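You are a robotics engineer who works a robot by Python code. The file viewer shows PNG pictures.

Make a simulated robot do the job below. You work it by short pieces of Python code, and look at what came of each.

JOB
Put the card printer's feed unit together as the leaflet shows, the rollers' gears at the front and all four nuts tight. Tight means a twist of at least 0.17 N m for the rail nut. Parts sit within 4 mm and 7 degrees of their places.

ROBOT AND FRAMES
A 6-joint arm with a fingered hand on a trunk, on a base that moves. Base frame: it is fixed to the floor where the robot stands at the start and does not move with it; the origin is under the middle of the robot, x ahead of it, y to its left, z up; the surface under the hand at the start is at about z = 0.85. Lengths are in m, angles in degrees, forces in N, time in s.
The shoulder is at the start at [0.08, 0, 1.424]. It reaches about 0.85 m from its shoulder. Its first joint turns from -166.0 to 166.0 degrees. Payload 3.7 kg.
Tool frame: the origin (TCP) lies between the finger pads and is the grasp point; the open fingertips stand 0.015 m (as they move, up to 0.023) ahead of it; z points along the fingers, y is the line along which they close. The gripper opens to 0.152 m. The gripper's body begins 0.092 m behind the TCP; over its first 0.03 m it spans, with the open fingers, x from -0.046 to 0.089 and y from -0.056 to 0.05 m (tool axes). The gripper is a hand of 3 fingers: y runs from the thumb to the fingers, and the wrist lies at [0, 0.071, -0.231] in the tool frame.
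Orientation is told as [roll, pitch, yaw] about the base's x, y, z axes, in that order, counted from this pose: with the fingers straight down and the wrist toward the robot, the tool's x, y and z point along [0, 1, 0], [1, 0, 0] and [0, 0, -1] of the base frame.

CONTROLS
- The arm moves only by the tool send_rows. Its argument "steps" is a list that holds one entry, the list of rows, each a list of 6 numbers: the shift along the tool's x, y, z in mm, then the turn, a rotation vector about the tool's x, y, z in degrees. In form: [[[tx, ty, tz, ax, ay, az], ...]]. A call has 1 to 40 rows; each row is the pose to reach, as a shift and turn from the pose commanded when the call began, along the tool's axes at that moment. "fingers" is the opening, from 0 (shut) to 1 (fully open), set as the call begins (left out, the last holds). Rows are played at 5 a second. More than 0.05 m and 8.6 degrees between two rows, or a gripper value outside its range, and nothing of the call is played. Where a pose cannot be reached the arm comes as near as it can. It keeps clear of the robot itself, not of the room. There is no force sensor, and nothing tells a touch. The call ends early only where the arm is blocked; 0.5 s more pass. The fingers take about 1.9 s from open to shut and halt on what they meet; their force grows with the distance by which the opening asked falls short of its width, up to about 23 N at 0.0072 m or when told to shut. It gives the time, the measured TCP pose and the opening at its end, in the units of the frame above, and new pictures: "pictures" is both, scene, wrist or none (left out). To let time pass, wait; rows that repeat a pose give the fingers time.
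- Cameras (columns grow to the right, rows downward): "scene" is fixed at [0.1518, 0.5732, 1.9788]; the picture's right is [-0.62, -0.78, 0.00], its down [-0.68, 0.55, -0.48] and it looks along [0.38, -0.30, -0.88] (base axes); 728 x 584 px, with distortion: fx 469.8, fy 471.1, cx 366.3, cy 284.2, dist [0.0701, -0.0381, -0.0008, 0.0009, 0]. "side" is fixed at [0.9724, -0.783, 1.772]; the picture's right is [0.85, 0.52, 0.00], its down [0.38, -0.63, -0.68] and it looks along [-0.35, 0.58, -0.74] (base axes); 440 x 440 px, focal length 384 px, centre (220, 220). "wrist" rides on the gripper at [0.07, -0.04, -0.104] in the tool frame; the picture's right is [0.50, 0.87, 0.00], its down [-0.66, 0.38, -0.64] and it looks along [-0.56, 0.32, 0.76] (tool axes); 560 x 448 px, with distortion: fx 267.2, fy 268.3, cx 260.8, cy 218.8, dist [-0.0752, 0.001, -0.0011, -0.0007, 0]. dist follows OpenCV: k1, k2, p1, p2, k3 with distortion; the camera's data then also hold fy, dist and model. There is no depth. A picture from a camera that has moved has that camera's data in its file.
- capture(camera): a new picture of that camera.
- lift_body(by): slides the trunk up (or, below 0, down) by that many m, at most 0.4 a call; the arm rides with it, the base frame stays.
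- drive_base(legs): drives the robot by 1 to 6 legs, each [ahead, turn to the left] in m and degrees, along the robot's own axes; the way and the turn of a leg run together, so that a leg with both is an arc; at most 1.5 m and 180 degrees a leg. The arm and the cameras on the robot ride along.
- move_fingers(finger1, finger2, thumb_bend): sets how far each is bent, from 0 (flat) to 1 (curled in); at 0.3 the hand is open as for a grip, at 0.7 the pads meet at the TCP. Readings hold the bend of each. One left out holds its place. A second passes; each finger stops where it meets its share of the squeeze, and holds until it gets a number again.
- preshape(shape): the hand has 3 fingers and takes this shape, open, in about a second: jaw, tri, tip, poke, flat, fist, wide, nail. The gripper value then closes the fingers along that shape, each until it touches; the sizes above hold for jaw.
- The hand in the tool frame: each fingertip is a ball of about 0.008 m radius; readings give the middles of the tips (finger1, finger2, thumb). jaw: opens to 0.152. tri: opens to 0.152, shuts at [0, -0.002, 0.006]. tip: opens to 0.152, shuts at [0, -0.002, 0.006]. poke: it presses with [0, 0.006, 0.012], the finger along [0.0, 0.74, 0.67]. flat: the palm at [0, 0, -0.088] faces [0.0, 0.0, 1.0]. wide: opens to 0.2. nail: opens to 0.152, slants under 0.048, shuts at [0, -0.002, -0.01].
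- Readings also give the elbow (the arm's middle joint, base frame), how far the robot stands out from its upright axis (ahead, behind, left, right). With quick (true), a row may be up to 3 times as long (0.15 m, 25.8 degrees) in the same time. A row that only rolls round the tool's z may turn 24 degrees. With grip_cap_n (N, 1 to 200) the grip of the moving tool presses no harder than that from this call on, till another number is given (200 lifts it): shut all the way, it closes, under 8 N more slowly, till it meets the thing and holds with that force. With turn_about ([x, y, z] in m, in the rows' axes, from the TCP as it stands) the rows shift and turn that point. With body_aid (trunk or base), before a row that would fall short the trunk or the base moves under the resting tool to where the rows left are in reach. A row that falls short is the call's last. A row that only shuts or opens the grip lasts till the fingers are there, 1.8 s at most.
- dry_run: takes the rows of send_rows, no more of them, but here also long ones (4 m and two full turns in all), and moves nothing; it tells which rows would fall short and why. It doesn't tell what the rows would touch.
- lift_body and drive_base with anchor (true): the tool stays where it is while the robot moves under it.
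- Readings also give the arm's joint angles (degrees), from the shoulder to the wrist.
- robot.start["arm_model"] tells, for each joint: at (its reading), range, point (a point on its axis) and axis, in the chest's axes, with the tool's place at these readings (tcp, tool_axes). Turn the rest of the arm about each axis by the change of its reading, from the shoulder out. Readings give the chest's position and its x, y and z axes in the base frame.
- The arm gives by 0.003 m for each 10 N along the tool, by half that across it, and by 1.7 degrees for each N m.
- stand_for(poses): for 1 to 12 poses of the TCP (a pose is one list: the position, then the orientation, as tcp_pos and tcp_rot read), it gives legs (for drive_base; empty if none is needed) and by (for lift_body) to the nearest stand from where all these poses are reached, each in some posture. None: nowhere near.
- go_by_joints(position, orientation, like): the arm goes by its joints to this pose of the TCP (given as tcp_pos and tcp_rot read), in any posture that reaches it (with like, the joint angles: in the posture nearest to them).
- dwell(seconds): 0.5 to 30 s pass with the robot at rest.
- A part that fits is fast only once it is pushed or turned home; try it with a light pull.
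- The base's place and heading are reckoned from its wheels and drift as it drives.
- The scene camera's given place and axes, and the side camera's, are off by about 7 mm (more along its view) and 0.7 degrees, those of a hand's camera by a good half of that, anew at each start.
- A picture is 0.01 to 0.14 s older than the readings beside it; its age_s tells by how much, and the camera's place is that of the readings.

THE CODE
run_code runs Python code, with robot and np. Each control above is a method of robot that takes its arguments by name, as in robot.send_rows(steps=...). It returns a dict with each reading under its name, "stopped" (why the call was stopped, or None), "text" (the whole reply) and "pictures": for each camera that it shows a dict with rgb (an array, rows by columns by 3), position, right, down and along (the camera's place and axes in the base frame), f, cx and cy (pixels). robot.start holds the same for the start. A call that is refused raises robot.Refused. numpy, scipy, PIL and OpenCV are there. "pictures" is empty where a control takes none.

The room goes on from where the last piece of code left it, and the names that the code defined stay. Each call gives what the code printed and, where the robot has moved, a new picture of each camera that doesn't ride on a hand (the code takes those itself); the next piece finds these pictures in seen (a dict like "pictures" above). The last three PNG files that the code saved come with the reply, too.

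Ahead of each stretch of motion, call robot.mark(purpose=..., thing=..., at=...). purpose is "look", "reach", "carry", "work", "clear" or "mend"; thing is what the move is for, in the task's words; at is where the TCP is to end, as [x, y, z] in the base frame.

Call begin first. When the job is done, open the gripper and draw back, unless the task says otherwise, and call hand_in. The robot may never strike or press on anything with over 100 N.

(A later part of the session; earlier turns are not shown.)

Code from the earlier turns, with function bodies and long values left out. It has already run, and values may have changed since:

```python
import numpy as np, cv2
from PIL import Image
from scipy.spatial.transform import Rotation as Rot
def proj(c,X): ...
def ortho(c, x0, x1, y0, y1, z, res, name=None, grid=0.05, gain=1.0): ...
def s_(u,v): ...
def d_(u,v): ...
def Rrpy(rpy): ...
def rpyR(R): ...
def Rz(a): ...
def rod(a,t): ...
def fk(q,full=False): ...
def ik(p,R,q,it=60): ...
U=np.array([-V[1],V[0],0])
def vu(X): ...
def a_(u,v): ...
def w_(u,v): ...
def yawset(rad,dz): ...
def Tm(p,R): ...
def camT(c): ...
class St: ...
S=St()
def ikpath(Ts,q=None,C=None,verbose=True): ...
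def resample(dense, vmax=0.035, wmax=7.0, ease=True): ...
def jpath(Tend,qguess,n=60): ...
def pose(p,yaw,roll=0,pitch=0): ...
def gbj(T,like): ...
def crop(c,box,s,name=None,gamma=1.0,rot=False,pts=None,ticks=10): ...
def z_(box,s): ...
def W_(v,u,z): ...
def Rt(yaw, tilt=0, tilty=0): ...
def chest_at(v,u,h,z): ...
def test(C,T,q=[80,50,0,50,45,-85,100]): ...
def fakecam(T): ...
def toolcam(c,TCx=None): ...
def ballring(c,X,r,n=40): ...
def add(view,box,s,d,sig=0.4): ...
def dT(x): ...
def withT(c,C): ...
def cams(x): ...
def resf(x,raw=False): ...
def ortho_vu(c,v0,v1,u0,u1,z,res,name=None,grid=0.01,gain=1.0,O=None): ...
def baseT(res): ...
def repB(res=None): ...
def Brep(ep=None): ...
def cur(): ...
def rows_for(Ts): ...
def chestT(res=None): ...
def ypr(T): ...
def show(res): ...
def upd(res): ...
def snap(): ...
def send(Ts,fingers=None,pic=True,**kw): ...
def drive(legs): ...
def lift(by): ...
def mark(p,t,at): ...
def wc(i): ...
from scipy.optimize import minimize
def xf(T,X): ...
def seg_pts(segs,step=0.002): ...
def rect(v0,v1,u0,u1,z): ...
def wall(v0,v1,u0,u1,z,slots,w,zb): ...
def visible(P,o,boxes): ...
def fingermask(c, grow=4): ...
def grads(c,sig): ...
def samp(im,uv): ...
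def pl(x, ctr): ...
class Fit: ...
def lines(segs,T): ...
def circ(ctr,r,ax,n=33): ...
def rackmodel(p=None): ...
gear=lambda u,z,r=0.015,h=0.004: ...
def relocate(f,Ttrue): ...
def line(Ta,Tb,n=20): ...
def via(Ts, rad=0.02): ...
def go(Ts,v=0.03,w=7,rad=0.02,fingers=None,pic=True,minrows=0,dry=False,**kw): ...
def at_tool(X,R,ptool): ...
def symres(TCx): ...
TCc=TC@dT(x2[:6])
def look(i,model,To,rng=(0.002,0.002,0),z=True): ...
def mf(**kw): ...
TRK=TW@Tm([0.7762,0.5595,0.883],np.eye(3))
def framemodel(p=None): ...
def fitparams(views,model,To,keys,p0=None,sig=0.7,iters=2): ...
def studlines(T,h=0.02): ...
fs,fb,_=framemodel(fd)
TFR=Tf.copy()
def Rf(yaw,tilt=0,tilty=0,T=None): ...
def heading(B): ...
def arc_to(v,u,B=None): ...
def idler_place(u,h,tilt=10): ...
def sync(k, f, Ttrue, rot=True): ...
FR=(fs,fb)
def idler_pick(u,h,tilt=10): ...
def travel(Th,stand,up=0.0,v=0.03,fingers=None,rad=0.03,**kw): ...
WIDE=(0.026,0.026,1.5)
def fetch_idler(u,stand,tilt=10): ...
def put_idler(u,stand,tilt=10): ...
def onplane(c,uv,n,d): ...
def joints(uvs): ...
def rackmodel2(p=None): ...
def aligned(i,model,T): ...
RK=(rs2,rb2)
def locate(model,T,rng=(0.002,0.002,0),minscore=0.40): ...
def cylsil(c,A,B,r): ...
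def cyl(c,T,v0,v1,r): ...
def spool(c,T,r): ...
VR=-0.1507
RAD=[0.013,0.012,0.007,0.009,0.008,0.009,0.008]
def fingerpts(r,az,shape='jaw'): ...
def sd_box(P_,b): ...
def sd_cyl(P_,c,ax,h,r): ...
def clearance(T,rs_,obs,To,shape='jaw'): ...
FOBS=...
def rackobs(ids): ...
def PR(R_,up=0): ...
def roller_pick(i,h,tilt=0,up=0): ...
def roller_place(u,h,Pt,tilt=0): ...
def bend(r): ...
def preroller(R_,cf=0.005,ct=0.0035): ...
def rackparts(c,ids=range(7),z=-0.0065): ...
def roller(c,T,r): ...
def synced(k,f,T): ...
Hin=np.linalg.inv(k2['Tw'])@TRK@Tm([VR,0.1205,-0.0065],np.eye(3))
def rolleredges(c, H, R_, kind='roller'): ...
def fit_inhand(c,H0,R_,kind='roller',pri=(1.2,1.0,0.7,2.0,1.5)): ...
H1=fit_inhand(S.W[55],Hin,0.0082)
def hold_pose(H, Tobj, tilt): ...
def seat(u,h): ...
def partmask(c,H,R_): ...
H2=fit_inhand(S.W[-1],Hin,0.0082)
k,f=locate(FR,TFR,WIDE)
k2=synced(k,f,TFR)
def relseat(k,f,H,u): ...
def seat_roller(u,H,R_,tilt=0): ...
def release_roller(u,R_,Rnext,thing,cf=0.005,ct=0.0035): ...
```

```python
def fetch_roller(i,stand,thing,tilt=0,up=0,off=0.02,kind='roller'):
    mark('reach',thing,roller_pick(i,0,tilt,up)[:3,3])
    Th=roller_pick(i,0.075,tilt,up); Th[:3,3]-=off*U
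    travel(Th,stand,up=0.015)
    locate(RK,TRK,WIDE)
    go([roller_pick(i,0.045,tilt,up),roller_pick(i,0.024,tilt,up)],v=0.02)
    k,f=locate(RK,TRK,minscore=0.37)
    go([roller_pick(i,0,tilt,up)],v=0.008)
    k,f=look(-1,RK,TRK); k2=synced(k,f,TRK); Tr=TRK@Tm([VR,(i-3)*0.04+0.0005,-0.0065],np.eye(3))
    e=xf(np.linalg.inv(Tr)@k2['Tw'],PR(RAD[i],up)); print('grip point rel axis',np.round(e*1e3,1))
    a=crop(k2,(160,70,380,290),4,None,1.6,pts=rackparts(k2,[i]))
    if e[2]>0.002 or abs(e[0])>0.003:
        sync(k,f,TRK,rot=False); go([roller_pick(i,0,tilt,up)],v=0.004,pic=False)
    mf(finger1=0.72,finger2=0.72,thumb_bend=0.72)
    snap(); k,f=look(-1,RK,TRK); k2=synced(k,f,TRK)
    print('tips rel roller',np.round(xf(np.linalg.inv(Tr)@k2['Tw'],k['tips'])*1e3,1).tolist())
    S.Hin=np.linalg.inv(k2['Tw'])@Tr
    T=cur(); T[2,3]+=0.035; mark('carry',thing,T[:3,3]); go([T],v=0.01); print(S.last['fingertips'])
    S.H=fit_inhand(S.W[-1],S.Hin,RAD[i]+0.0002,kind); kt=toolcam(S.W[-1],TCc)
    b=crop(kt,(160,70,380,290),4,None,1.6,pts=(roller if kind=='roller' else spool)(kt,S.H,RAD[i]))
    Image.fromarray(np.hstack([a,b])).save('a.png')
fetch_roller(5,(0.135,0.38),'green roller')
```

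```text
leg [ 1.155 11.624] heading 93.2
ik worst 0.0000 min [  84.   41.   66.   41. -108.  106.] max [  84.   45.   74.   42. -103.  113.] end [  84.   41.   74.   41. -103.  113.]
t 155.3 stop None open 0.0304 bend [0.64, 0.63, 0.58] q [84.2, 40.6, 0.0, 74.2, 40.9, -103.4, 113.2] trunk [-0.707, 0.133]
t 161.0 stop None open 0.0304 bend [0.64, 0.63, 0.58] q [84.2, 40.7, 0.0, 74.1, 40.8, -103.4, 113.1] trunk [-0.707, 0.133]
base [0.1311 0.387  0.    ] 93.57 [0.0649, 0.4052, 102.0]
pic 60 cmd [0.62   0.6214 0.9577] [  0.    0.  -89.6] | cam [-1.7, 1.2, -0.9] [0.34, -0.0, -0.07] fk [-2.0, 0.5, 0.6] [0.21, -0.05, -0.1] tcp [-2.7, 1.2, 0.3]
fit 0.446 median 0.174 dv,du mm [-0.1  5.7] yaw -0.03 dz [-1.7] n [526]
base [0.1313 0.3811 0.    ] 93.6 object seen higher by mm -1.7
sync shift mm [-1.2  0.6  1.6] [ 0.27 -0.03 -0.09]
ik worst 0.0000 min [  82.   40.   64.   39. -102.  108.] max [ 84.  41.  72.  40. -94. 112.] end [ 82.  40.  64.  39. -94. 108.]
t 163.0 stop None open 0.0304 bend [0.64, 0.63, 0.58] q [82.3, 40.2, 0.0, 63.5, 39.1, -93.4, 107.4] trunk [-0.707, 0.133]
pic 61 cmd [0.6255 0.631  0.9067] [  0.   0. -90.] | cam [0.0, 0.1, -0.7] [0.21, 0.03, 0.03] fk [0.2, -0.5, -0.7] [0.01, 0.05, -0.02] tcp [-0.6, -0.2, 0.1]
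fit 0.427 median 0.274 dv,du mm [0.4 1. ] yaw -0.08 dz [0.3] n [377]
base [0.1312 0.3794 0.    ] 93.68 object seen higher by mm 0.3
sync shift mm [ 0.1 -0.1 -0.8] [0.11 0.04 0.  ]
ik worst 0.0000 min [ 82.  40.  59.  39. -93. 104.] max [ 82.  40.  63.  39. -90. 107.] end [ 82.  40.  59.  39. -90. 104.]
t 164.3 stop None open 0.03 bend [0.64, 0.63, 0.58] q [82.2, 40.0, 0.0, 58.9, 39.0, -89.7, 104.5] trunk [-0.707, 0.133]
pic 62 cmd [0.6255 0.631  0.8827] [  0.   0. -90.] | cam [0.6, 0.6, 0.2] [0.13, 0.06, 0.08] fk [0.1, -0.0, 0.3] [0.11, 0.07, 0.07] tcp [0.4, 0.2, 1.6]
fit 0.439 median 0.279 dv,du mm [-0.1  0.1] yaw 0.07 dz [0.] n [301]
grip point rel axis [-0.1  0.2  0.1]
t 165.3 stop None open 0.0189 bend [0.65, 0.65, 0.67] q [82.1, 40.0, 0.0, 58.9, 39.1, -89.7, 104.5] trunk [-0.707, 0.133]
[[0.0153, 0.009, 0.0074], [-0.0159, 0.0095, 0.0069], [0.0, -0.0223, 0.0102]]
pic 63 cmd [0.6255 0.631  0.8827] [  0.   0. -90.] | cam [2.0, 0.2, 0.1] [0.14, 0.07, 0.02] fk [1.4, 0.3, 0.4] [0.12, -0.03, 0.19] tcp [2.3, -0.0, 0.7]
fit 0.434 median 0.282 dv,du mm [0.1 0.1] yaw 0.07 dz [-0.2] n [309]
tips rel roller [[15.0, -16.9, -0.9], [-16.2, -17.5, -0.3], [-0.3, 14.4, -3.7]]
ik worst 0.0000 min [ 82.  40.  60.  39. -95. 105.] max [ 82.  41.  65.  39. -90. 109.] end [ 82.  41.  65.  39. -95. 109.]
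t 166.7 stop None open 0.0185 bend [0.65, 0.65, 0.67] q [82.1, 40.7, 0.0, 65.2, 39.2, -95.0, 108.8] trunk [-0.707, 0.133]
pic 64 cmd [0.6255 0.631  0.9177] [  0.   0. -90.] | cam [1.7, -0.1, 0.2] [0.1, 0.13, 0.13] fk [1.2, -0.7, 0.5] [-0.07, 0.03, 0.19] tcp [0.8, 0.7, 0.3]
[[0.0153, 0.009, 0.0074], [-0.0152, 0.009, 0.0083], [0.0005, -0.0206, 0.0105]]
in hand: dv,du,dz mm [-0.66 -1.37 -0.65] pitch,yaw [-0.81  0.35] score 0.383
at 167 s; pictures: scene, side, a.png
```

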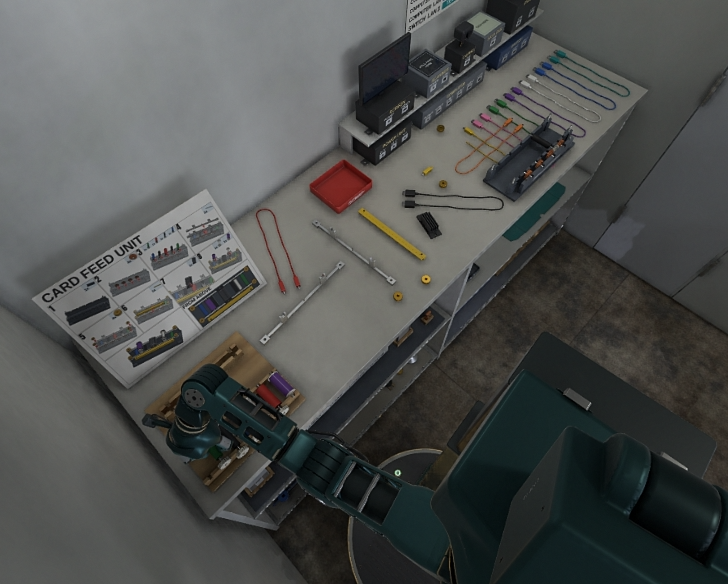

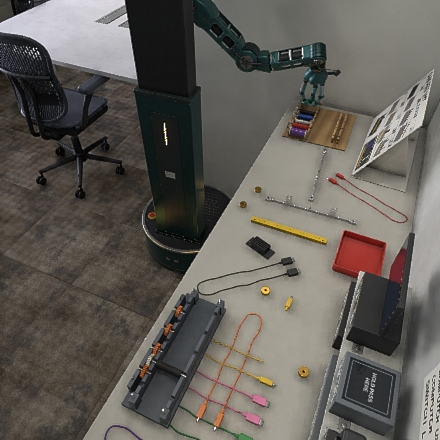

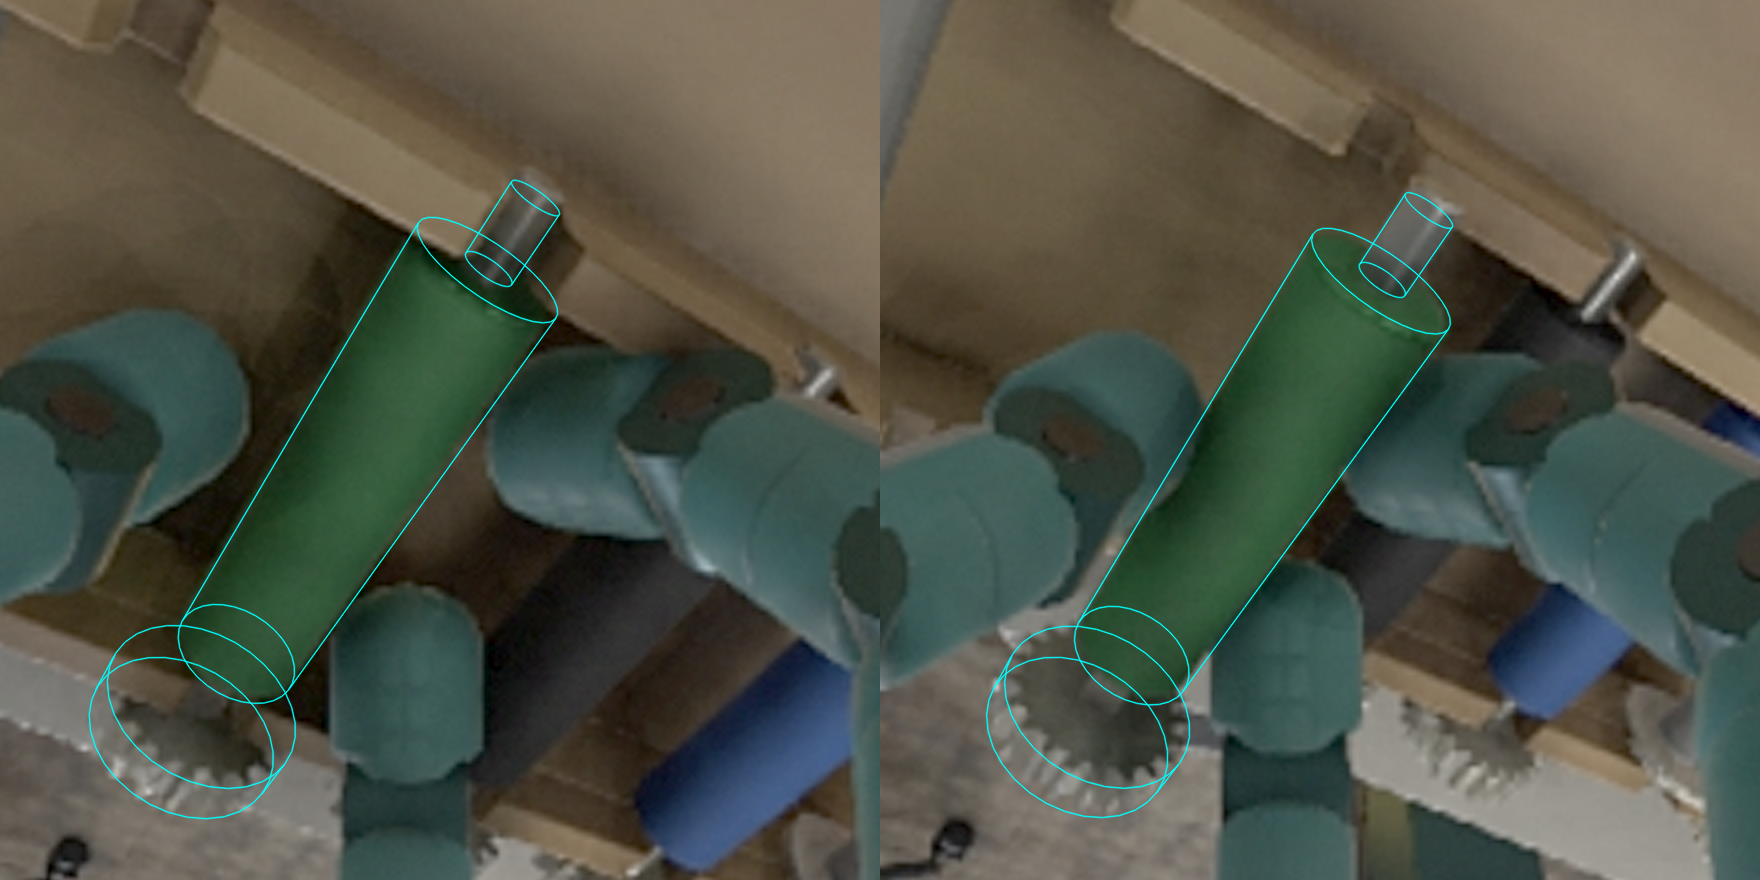

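```python
def carry_roller(u,stand,R_,thing,tilt=0):
    mark('carry',thing,hold_pose(S.H,seat(u,0),tilt)[:3,3])
    travel(hold_pose(S.H,seat(u,0.065),tilt),stand,up=0.045,v=0.025)
    S.H=fit_inhand(S.W[-1],S.H,R_); partmask(S.W[-1],S.H,R_)
    k,f=locate(FR,TFR,WIDE,minscore=0.37); k2=synced(k,f,TFR)
    crop(k2,(100,0,420,300),3,'b.png',1.6,pts=lines(fs,TFR)+roller(k2,k2['Tw']@S.H,R_))
def seat_roller(u,H,R_,tilt=0):
    h0=R_+0.0065+0.007 if R_>0.011 else 0.0235
    go([hold_pose(H,seat(u,0.042),tilt),hold_pose(H,seat(u,h0),tilt)],v=0.016)
    partmask(S.W[-1],H,R_); k,f=locate(FR,TFR,minscore=0.35); relseat(k,f,H,u); k2=synced(k,f,TFR)
    a=crop(k2,(160,70,380,290),4,None,1.6,pts=roller(k2,k2['Tw']@H,R_)+lines(fs,TFR))
    go([hold_pose(H,seat(u,0.0008),tilt)],v=0.005)
    H3=fit_inhand(S.W[-1],H,R_); partmask(S.W[-1],H3,R_); k,f=look(-1,FR,TFR); e=relseat(k,f,H3,u); k2=synced(k,f,TFR)
    b=crop(k2,(160,70,380,290),4,None,1.6,pts=roller(k2,seat(u,0),R_))
    Image.fromarray(np.hstack([a,b])).save('a.png'); return e
print(clearance(hold_pose(S.H,seat(-0.112,0),-15),(0.0225,0.0225,0.031),FOBS+[('nb',np.array([0,-0.056,-0.0065]),0,0.033,0.009)],TFR))
carry_roller(-0.112,(0.055,-0.78),0.0088,'green roller',-15)
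```

```text
{'f1': ('wall', 1.9), 'f2': ('wall', 2.9), 'th': ('nb', 4.0)}
leg [ -1.165 -14.869] heading 78.8
ik worst 0.0000 min [  79.   41.   61.   26. -109.  101.] max [ 82.  49.  70.  39. -97. 112.] end [  79.   49.   61.   26. -109.  101.]
t 169.0 stop None open 0.0185 bend [0.65, 0.65, 0.67] q [78.9, 49.1, 0.0, 61.6, 26.5, -108.5, 100.9] trunk [-0.707, 0.133]
t 174.8 stop None open 0.0185 bend [0.65, 0.65, 0.67] q [78.8, 49.1, 0.0, 61.6, 26.6, -108.4, 101.0] trunk [-0.707, 0.133]
base [ 0.049  -0.7821  0.    ] 78.98 [0.1462, -0.7547, 87.0]
pic 65 cmd [ 0.6005 -0.6934  0.9694] [ -0.85 -15.03 -91.3 ] | cam [-0.8, 1.4, -0.7] [-0.11, -0.11, -0.12] fk [0.9, 0.4, -0.9] [-0.24, -0.22, -0.12] tcp [0.8, 1.0, 0.4]
in hand: dv,du,dz mm [-0.48 -0.16 -0.46] pitch,yaw [-1.32  0.09] score 0.454
fit 0.482 median 0.198 dv,du mm [-2.1  9.5] yaw 0.88 dz [-0.1] n [312]
base [ 0.0488 -0.7831  0.    ] 78.11 object seen higher by mm -0.1
sync shift mm [ 0.   0.6 -0.4] [-0.18 -0.16 -0.12]
at 175 s; pictures: scene, side, b.png
```

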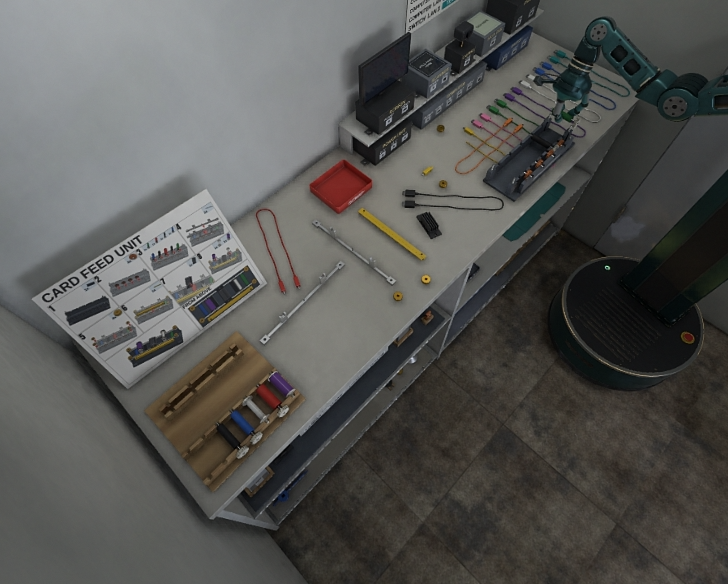

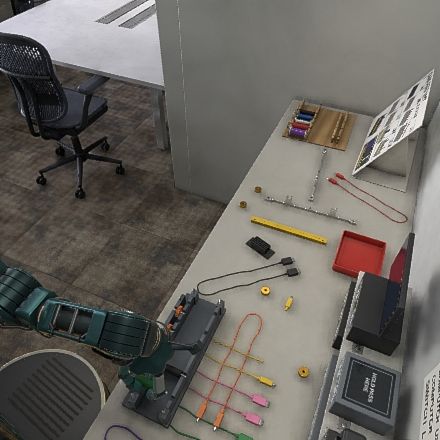

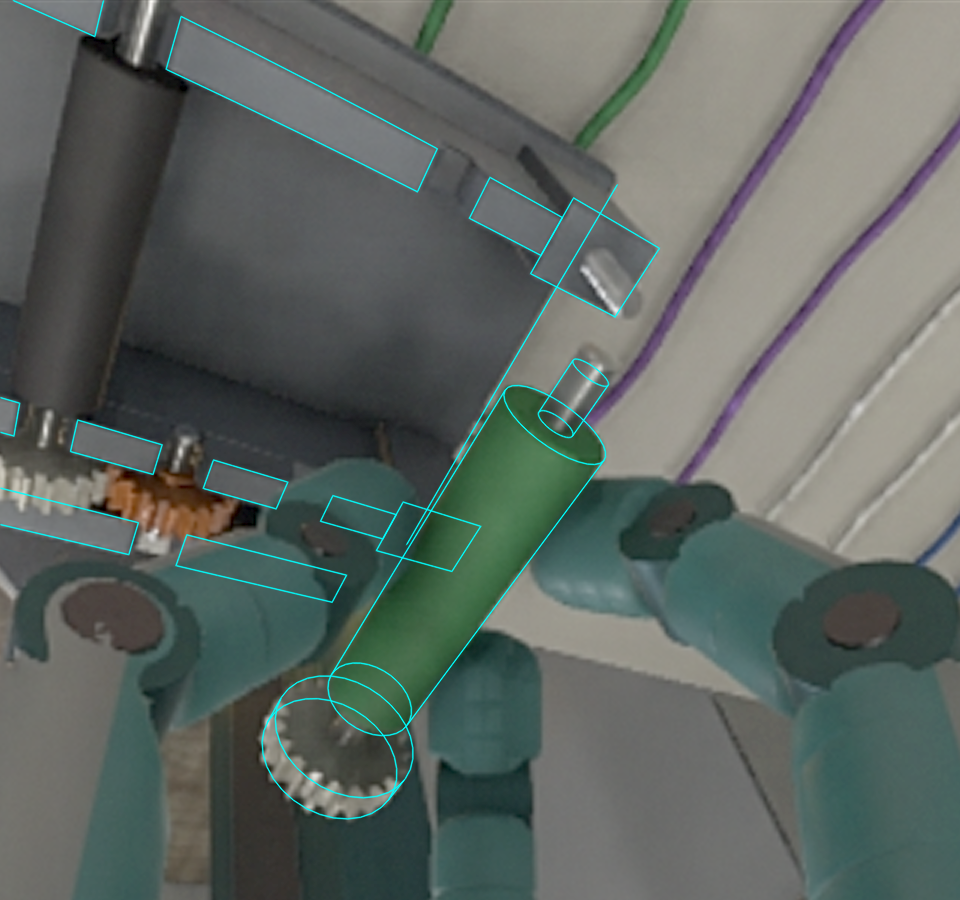

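```python
def rolleredges(c,H,R_,kind='roller',L=0.033):
    o=xf(np.linalg.inv(H),c['position']); P_=[];D_=[]
    def sil(v0,v1,r,n):
        w=np.array([0,o[1],o[2]]);D=np.linalg.norm(w);w/=D;nn=np.cross([1,0,0],w)
        for sg in (-1,1):
            q=w*r*r/D+sg*nn*r*np.sqrt(1-(r/D)**2)
            for v in np.linspace(v0,v1,n): P_.append(q+[v,0,0]);D_.append([1,0,0])
    def arc(v,r,a0,a1,n):
        a=np.arctan2(o[2],o[1])
        for t in np.radians(np.linspace(a0,a1,n))+a: P_.append([v,r*np.cos(t),r*np.sin(t)]);D_.append([0,-np.sin(t),np.cos(t)])
    if kind=='roller':
        sil(-0.031,0.031,R_,32); sil(0.037,0.042,0.003,6); arc(L,R_,-80,80,10); arc(-L,R_,-70,70,14)
        arc(L,R_,95,140,6);arc(L,R_,220,265,6); arc(-0.053,0.0148,-70,70,14)
    else:
        sil(-0.028,0.018 if R_<0.01 else 0.026,R_,28); sil(0.038,0.042,0.003,5); arc(0.033,0.015,0,360,36); arc(-0.033,0.015,-80,80,18)
    return np.array(P_),np.array(D_,float)
for R_ in (0.008,0.00825,0.0085,0.00875,0.009):
    print(R_); fit_inhand(S.W[63],S.Hin,R_); fit_inhand(S.W[65],S.Hin,R_)
```

```text
0.008
in hand: dv,du,dz mm [-0.54 -0.39  0.12] pitch,yaw [-0.55  1.83] score 0.338
in hand: dv,du,dz mm [ 0.02 -1.07  0.55] pitch,yaw [-2.83  0.73] score 0.443
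0.00825
in hand: dv,du,dz mm [-0.35 -0.5   0.06] pitch,yaw [-0.62  1.79] score 0.346
in hand: dv,du,dz mm [-0.28 -1.09  0.54] pitch,yaw [-3.3   0.77] score 0.465
0.0085
in hand: dv,du,dz mm [-0.18 -0.45  0.3 ] pitch,yaw [-1.41  0.43] score 0.36
in hand: dv,du,dz mm [-0.55 -1.17  0.06] pitch,yaw [-3.1   0.74] score 0.472
0.00875
in hand: dv,du,dz mm [-0.14 -0.51  0.05] pitch,yaw [-1.46  0.48] score 0.372
in hand: dv,du,dz mm [-0.84 -1.27 -0.43] pitch,yaw [-2.93  0.67] score 0.466
0.009
in hand: dv,du,dz mm [-0.17 -0.68 -0.36] pitch,yaw [-1.25  0.43] score 0.374
in hand: dv,du,dz mm [-0.69 -0.83 -0.31] pitch,yaw [-2.87  1.49] score 0.417
at 175 s; pictures: none, as the robot has not moved
```

```python
S.H=fit_inhand(S.W[65],S.Hin,0.0085)
e=seat_roller(-0.112,S.H,0.0085,-15)
```

```text
in hand: dv,du,dz mm [-0.55 -1.17  0.06] pitch,yaw [-3.1   0.74] score 0.472
ik worst 0.0000 min [  78.   50.   47.   25. -107.   98.] max [ 79.  52.  59.  26. -99. 101.] end [ 78.  52.  47.  25. -99.  98.]
t 176.8 stop None open 0.0185 bend [0.65, 0.65, 0.67] q [77.8, 51.5, 0.0, 47.6, 25.1, -99.5, 97.6] trunk [-0.707, 0.133]
pic 66 cmd [ 0.6069 -0.6934  0.9272] [ -3.04 -15.05 -91.88] | cam [-0.8, -0.4, -0.6] [-0.22, 0.32, 0.07] fk [-0.8, -0.4, 0.5] [-0.3, 0.26, 0.11] tcp [-0.6, 1.4, 1.3]
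fit 0.432 median 0.247 dv,du mm [ 0.7 -1.2] yaw -0.11 dz [-0.] n [250]
base [ 0.0483 -0.7831  0.    ] 78.22 object seen higher by mm -0.0
sync shift mm [-0.5 -0.3 -0. ] [-0.26  0.29  0.09]
axle far [-0.5  0.7 23.6] near [-0.5  0.4 23.3]
ik worst 0.0000 min [ 78.  52.  41.  25. -99.  95.] max [ 78.  52.  47.  25. -94.  97.] end [ 78.  52.  41.  25. -94.  95.]
t 178.5 stop None open 0.0185 bend [0.65, 0.64, 0.67] q [78.1, 52.4, 0.0, 40.7, 25.3, -94.4, 95.2] trunk [-0.707, 0.133]
pic 67 cmd [ 0.6069 -0.6934  0.9045] [ -3.04 -15.05 -91.88] | cam [1.2, 0.7, 0.5] [0.19, -0.11, -0.07] fk [-0.4, -0.3, 0.2] [0.17, -0.15, -0.04] tcp [-0.4, -0.9, 1.3]
in hand: dv,du,dz mm [ 0.23  0.14 -0.18] pitch,yaw [-0.47  1.64] score 0.38
fit 0.409 median 0.214 dv,du mm [-0.7  0.3] yaw -0.08 dz [0.1] n [209]
axle far [0.9 1.2 0.7] near [ 0.9 -1.1  0.8]
at 178 s; pictures: scene, side, a.png
```

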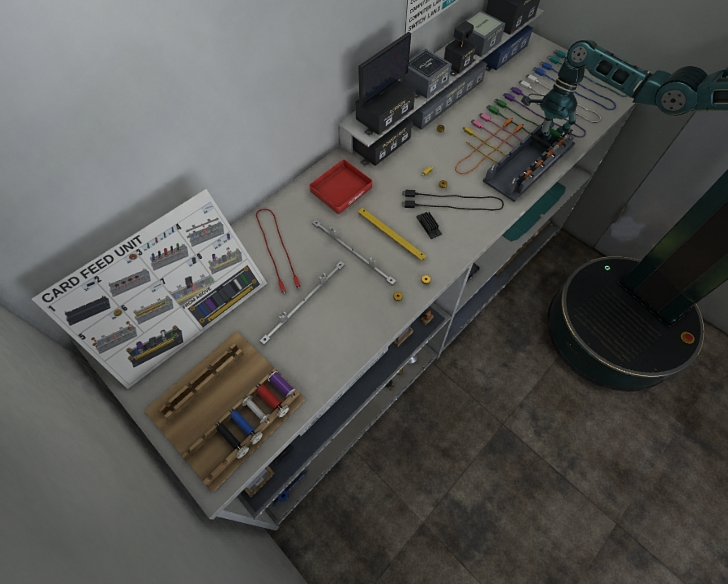

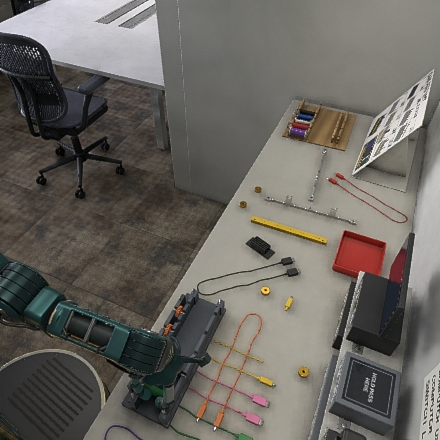

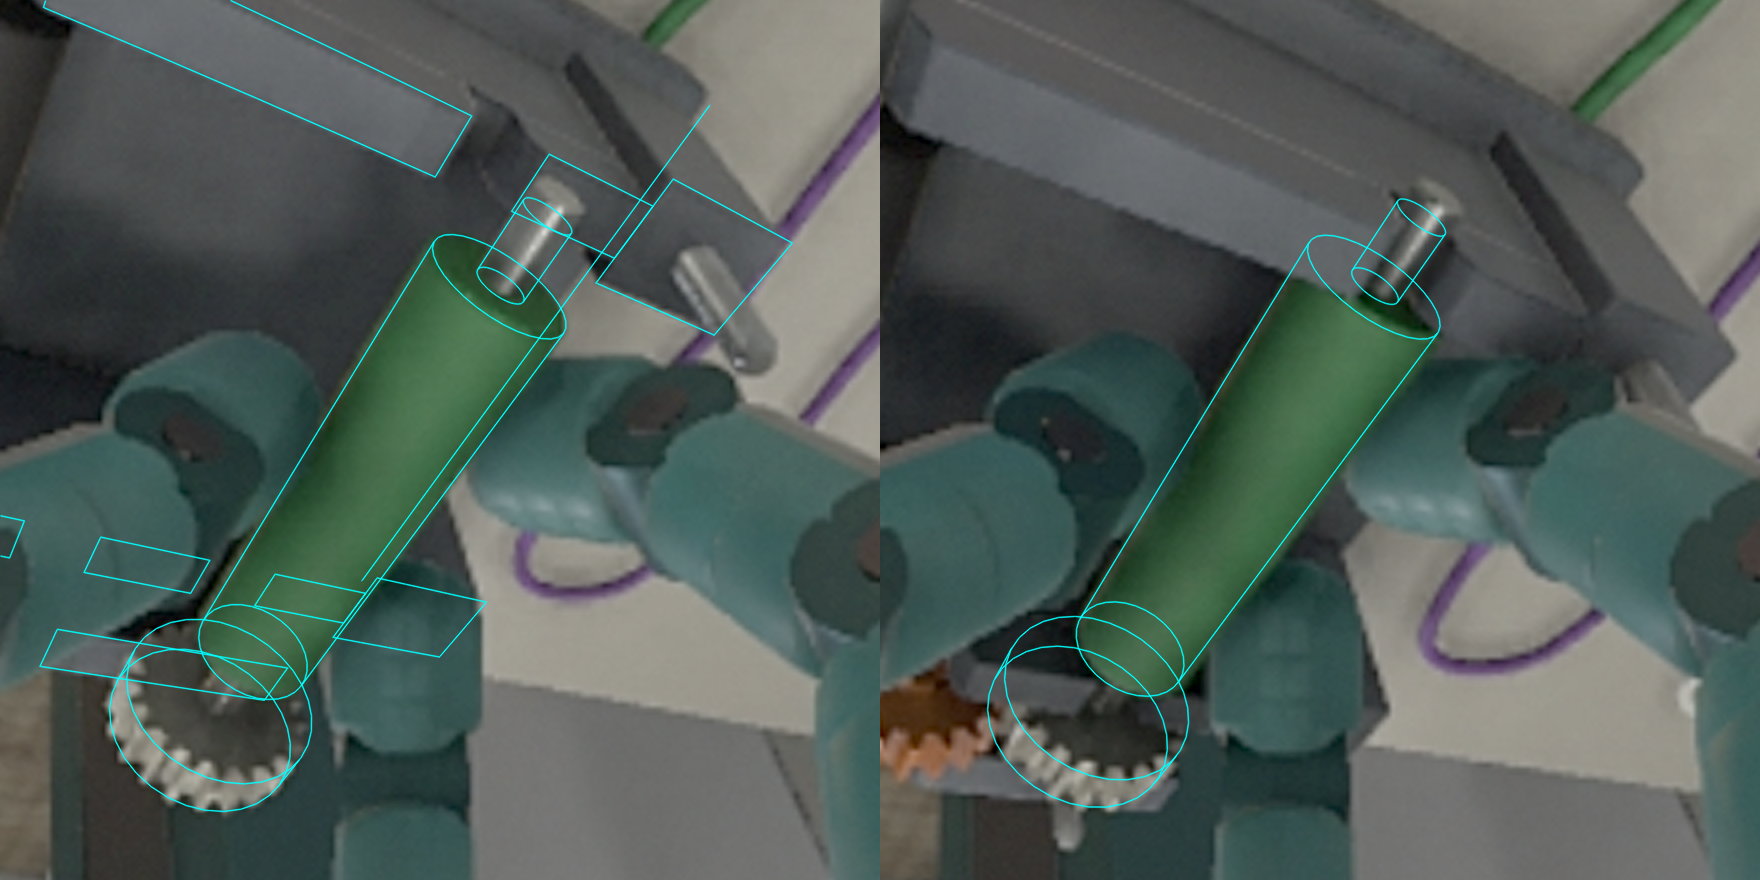

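```python
RAD[3]=0.0085;RAD[4]=0.0082
release_roller(-0.112,0.0085,0.0085,'green roller',cf=0.004,ct=0.003)
```

```text
t 179.7 stop None open 0.0333 bend [0.64, 0.63, 0.59] q [78.1, 52.4, 0.0, 40.8, 25.3, -94.4, 95.3] trunk [-0.707, 0.133]
[[0.0175, 0.0098, 0.0065], [-0.0181, 0.0098, 0.0073], [-0.0002, -0.0357, 0.0085]]
ik worst 0.0000 min [  78.   52.   43.   25. -103.   96.] max [ 78.  52.  51.  26. -96. 100.] end [  78.   52.   51.   26. -103.  100.]
t 181.1 stop None open 0.0283 bend [0.63, 0.63, 0.59] q [78.1, 52.3, 0.0, 50.7, 26.0, -103.2, 99.6] trunk [-0.707, 0.133]
pic 68 cmd [ 0.6069 -0.6934  0.9495] [ -3.04 -15.05 -91.88] | cam [-0.1, -0.3, 0.5] [0.17, -0.08, -0.09] fk [-0.3, -0.0, 0.3] [0.09, -0.2, -0.15] tcp [-0.1, -0.2, 0.8]
fit 0.473 median 0.244 dv,du mm [-0.3 -0. ] yaw -0.05 dz [-0.1] n [335]
at 181 s; pictures: scene, side, b.png
```

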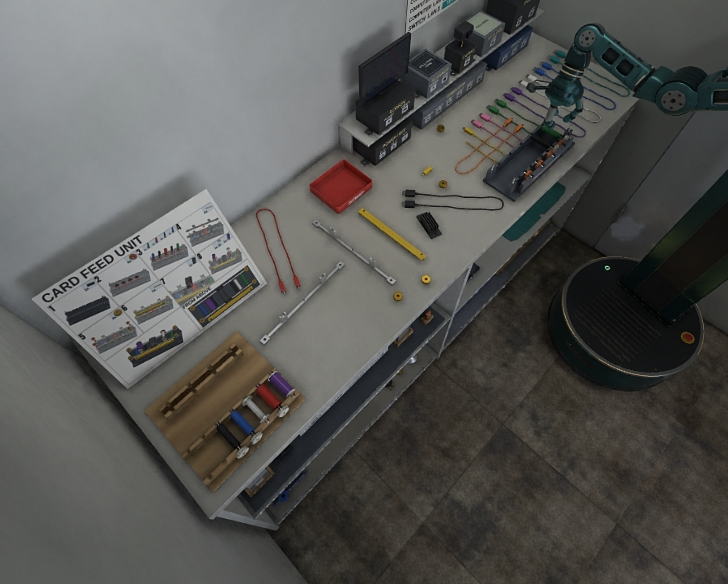

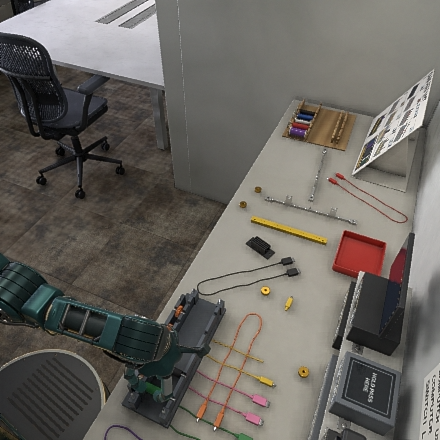

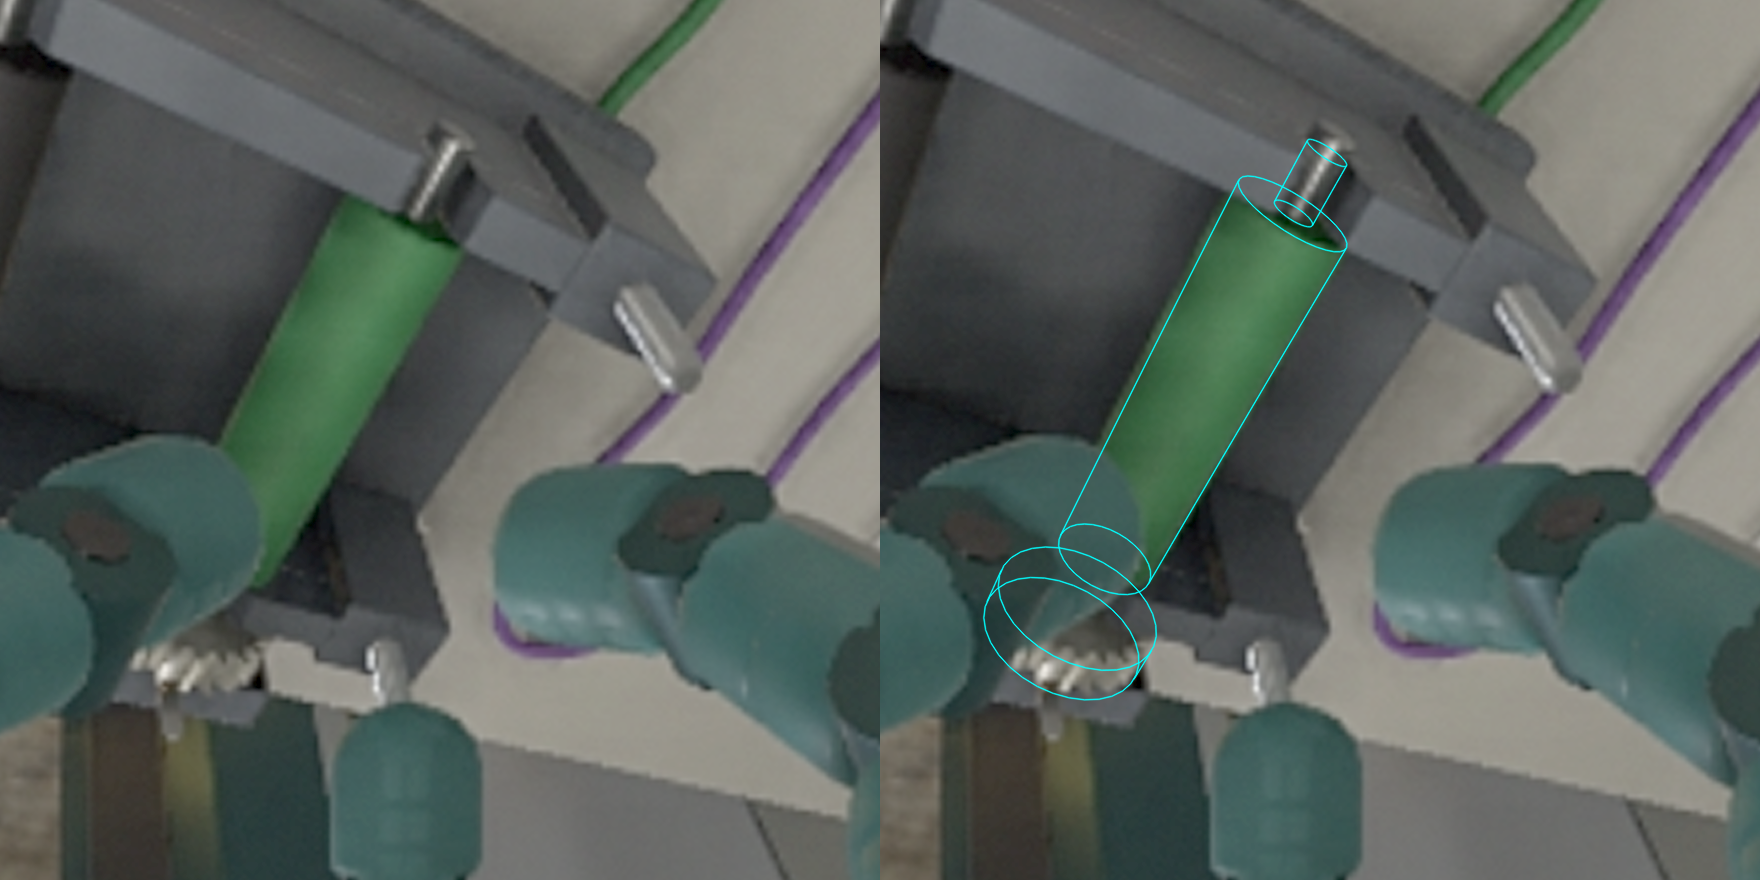

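```python
fetch_roller(4,(0.16,0.33),'black roller')
```

```text
leg [ 1.121 12.103] heading 90.3
ik worst 0.0000 min [  78.   36.   55.   27. -107.  102.] max [  79.   51.   83.   41. -105.  117.] end [  79.   36.   83.   41. -105.  117.]
t 182.3 stop None open 0.0283 bend [0.63, 0.63, 0.59] q [79.5, 36.2, 0.0, 83.1, 41.1, -105.6, 117.4] trunk [-0.707, 0.133]
t 188.2 stop None open 0.0283 bend [0.63, 0.63, 0.59] q [79.5, 36.4, 0.0, 82.8, 41.1, -105.6, 117.3] trunk [-0.707, 0.133]
base [0.1694 0.3379 0.    ] 89.79 [0.0928, 0.3699, 98.6]
pic 69 cmd [0.6371 0.5753 0.9577] [  0.     0.   -90.53] | cam [0.2, 0.6, 0.9] [0.3, -0.01, 0.05] fk [-1.2, -1.2, 1.8] [0.15, -0.12, -0.04] tcp [0.5, -0.2, 1.1]
fit 0.411 median 0.166 dv,du mm [3.1 4.5] yaw -0.02 dz [-2.] n [574]
base [0.1664 0.3332 0.    ] 89.81 object seen higher by mm -2.0
sync shift mm [-0.3 -0.2  2.9] [ 0.23 -0.07  0.  ]
ik worst 0.0000 min [  77.   33.   78.   39. -105.  113.] max [ 79.  36.  83.  41. -97. 117.] end [ 77.  33.  78.  39. -97. 113.]
t 189.5 stop None open 0.0283 bend [0.63, 0.63, 0.59] q [76.5, 32.8, 0.0, 77.2, 38.8, -97.3, 112.8] trunk [-0.707, 0.133]
pic 70 cmd [0.6255 0.5918 0.9067] [  0.   0. -90.] | cam [0.8, -0.8, -2.4] [0.16, 0.37, 0.12] fk [-0.5, -0.3, -2.3] [0.06, 0.34, 0.1] tcp [-0.6, -1.0, -2.8]
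fit 0.381 median 0.26 dv,du mm [ 0.9 -0.7] yaw 0.02 dz [0.4] n [373]
base [0.1653 0.334  0.    ] 89.79 object seen higher by mm 0.4
sync shift mm [ 0.1 -0.4 -1.9] [0.11 0.35 0.11]
ik worst 0.0000 min [ 76.  32.  74.  39. -97. 110.] max [ 77.  33.  77.  39. -94. 112.] end [ 77.  32.  74.  39. -94. 110.]
t 191.5 stop None open 0.0292 bend [0.63, 0.63, 0.59] q [76.8, 32.0, 0.0, 73.8, 39.2, -93.9, 109.9] trunk [-0.707, 0.133]
pic 71 cmd [0.6255 0.5918 0.8827] [  0.   0. -90.] | cam [0.3, 0.7, -0.4] [0.04, -0.33, 0.02] fk [0.3, -0.1, 0.5] [-0.05, -0.32, 0.09] tcp [-0.0, 0.0, 1.2]
fit 0.392 median 0.242 dv,du mm [ 0.2 -0.4] yaw -0.0 dz [-0.6] n [311]
grip point rel axis [-0.5  0.7  0.7]
t 192.8 stop None open 0.0189 bend [0.64, 0.64, 0.68] q [76.8, 31.9, 0.0, 73.8, 39.4, -93.8, 109.9] trunk [-0.707, 0.133]
[[0.0161, 0.0096, 0.0088], [-0.0153, 0.0084, 0.0085], [-0.0004, -0.0209, 0.0115]]
pic 72 cmd [0.6255 0.5918 0.8827] [  0.   0. -90.] | cam [0.8, 0.9, 0.5] [-0.06, -0.31, 0.09] fk [1.0, 0.6, -0.0] [0.02, -0.52, 0.08] tcp [0.5, 0.5, 0.6]
fit 0.381 median 0.255 dv,du mm [ 0.6 -1.1] yaw 0.1 dz [-0.] n [325]
tips rel roller [[15.0, -16.0, -2.5], [-16.4, -14.8, -2.2], [-1.5, 14.5, -5.0]]
ik worst 0.0000 min [ 77.  32.  74.  39. -99. 111.] max [ 77.  33.  79.  39. -95. 114.] end [ 77.  33.  79.  39. -99. 114.]
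t 194.2 stop None open 0.0189 bend [0.64, 0.64, 0.68] q [76.9, 33.2, 0.0, 79.1, 39.8, -99.0, 114.0] trunk [-0.707, 0.133]
pic 73 cmd [0.6255 0.5918 0.9177] [  0.   0. -90.] | cam [-1.2, 0.3, 0.0] [0.11, -0.32, -0.03] fk [-0.2, 0.3, -0.5] [-0.01, -0.41, 0.13] tcp [-0.7, -0.1, 0.2]
[[0.0161, 0.0096, 0.0088], [-0.0153, 0.0084, 0.0085], [-0.0004, -0.0209, 0.0115]]
in hand: dv,du,dz mm [ 0.32  0.22 -0.16] pitch,yaw [-1.52 -0.2 ] score 0.451
at 194 s; pictures: scene, side, a.png
```

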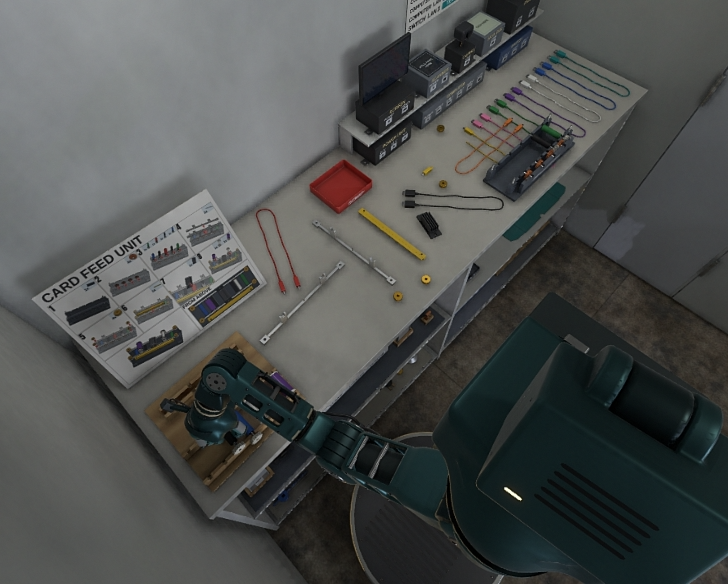

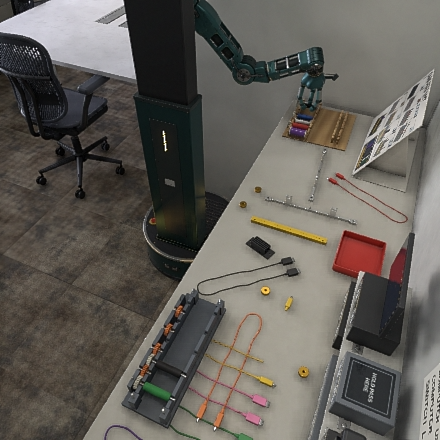

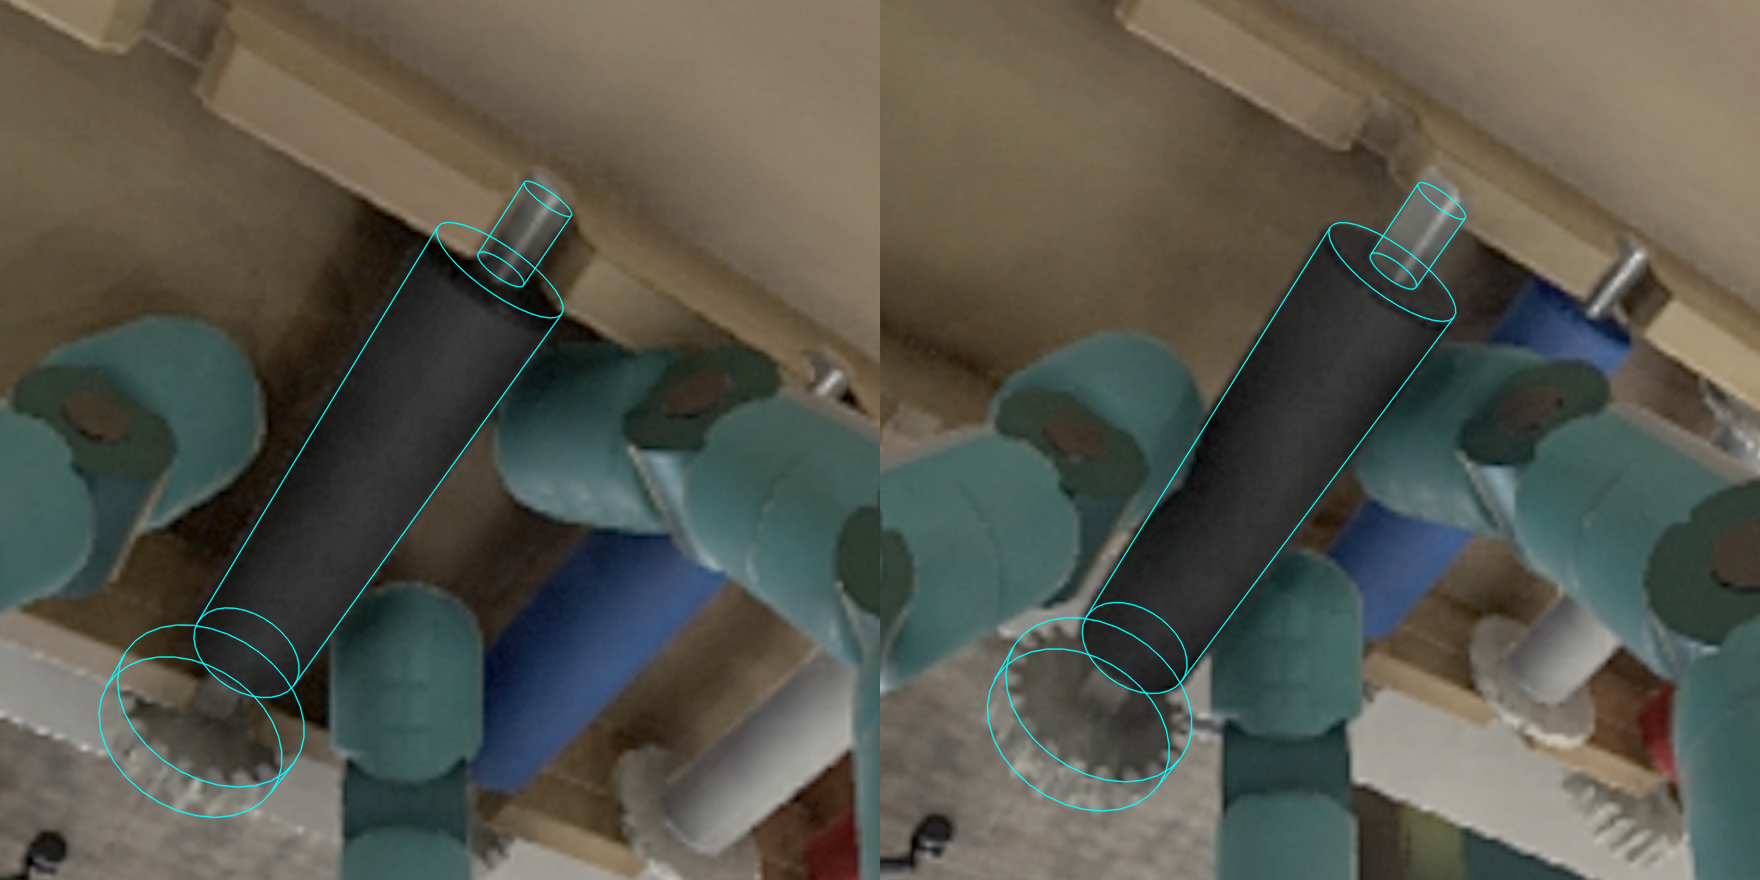

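```python
g=globals()
names=[k for k,v in g.items() if callable(v) and getattr(v,'__module__',None) in ('__main__',None,__name__) and not k.startswith('_')]
carry_roller(0.056,(0.08,-0.72),0.0083,'black roller')
```

```text
leg [-1.059 -8.834] heading 81.0
ik worst 0.0000 min [  76.   34.   67.   40. -105.  110.] max [  77.   45.   82.   41. -101.  118.] end [  76.   45.   67.   41. -104.  110.]
t 195.5 stop None open 0.0189 bend [0.64, 0.64, 0.68] q [76.5, 45.2, 0.0, 66.8, 41.9, -104.2, 109.7] trunk [-0.707, 0.133]
t 201.1 stop None open 0.0189 bend [0.64, 0.64, 0.68] q [76.5, 45.1, 0.0, 67.0, 41.8, -104.2, 109.7] trunk [-0.707, 0.133]
base [ 0.0811 -0.7284  0.    ] 80.95 [0.1704, -0.6859, 89.8]
pic 74 cmd [ 0.6095 -0.5356  0.9674] [ -1.5   -0.08 -90.99] | cam [-0.6, -0.9, -0.1] [-0.08, -0.32, -0.15] fk [-0.9, -0.7, -0.8] [-0.06, -0.45, -0.15] tcp [-1.3, -0.9, -1.1]
in hand: dv,du,dz mm [-0.06  0.04  0.59] pitch,yaw [-0.98  0.28] score 0.453
fit 0.441 median 0.194 dv,du mm [ 0.2 -1.5] yaw 0.0 dz [0.5] n [606]
base [ 0.0809 -0.7268  0.    ] 80.95 object seen higher by mm 0.5
sync shift mm [-0.5 -0.5 -0.8] [-0.07 -0.38 -0.15]
at 201 s; pictures: scene, side, b.png
```

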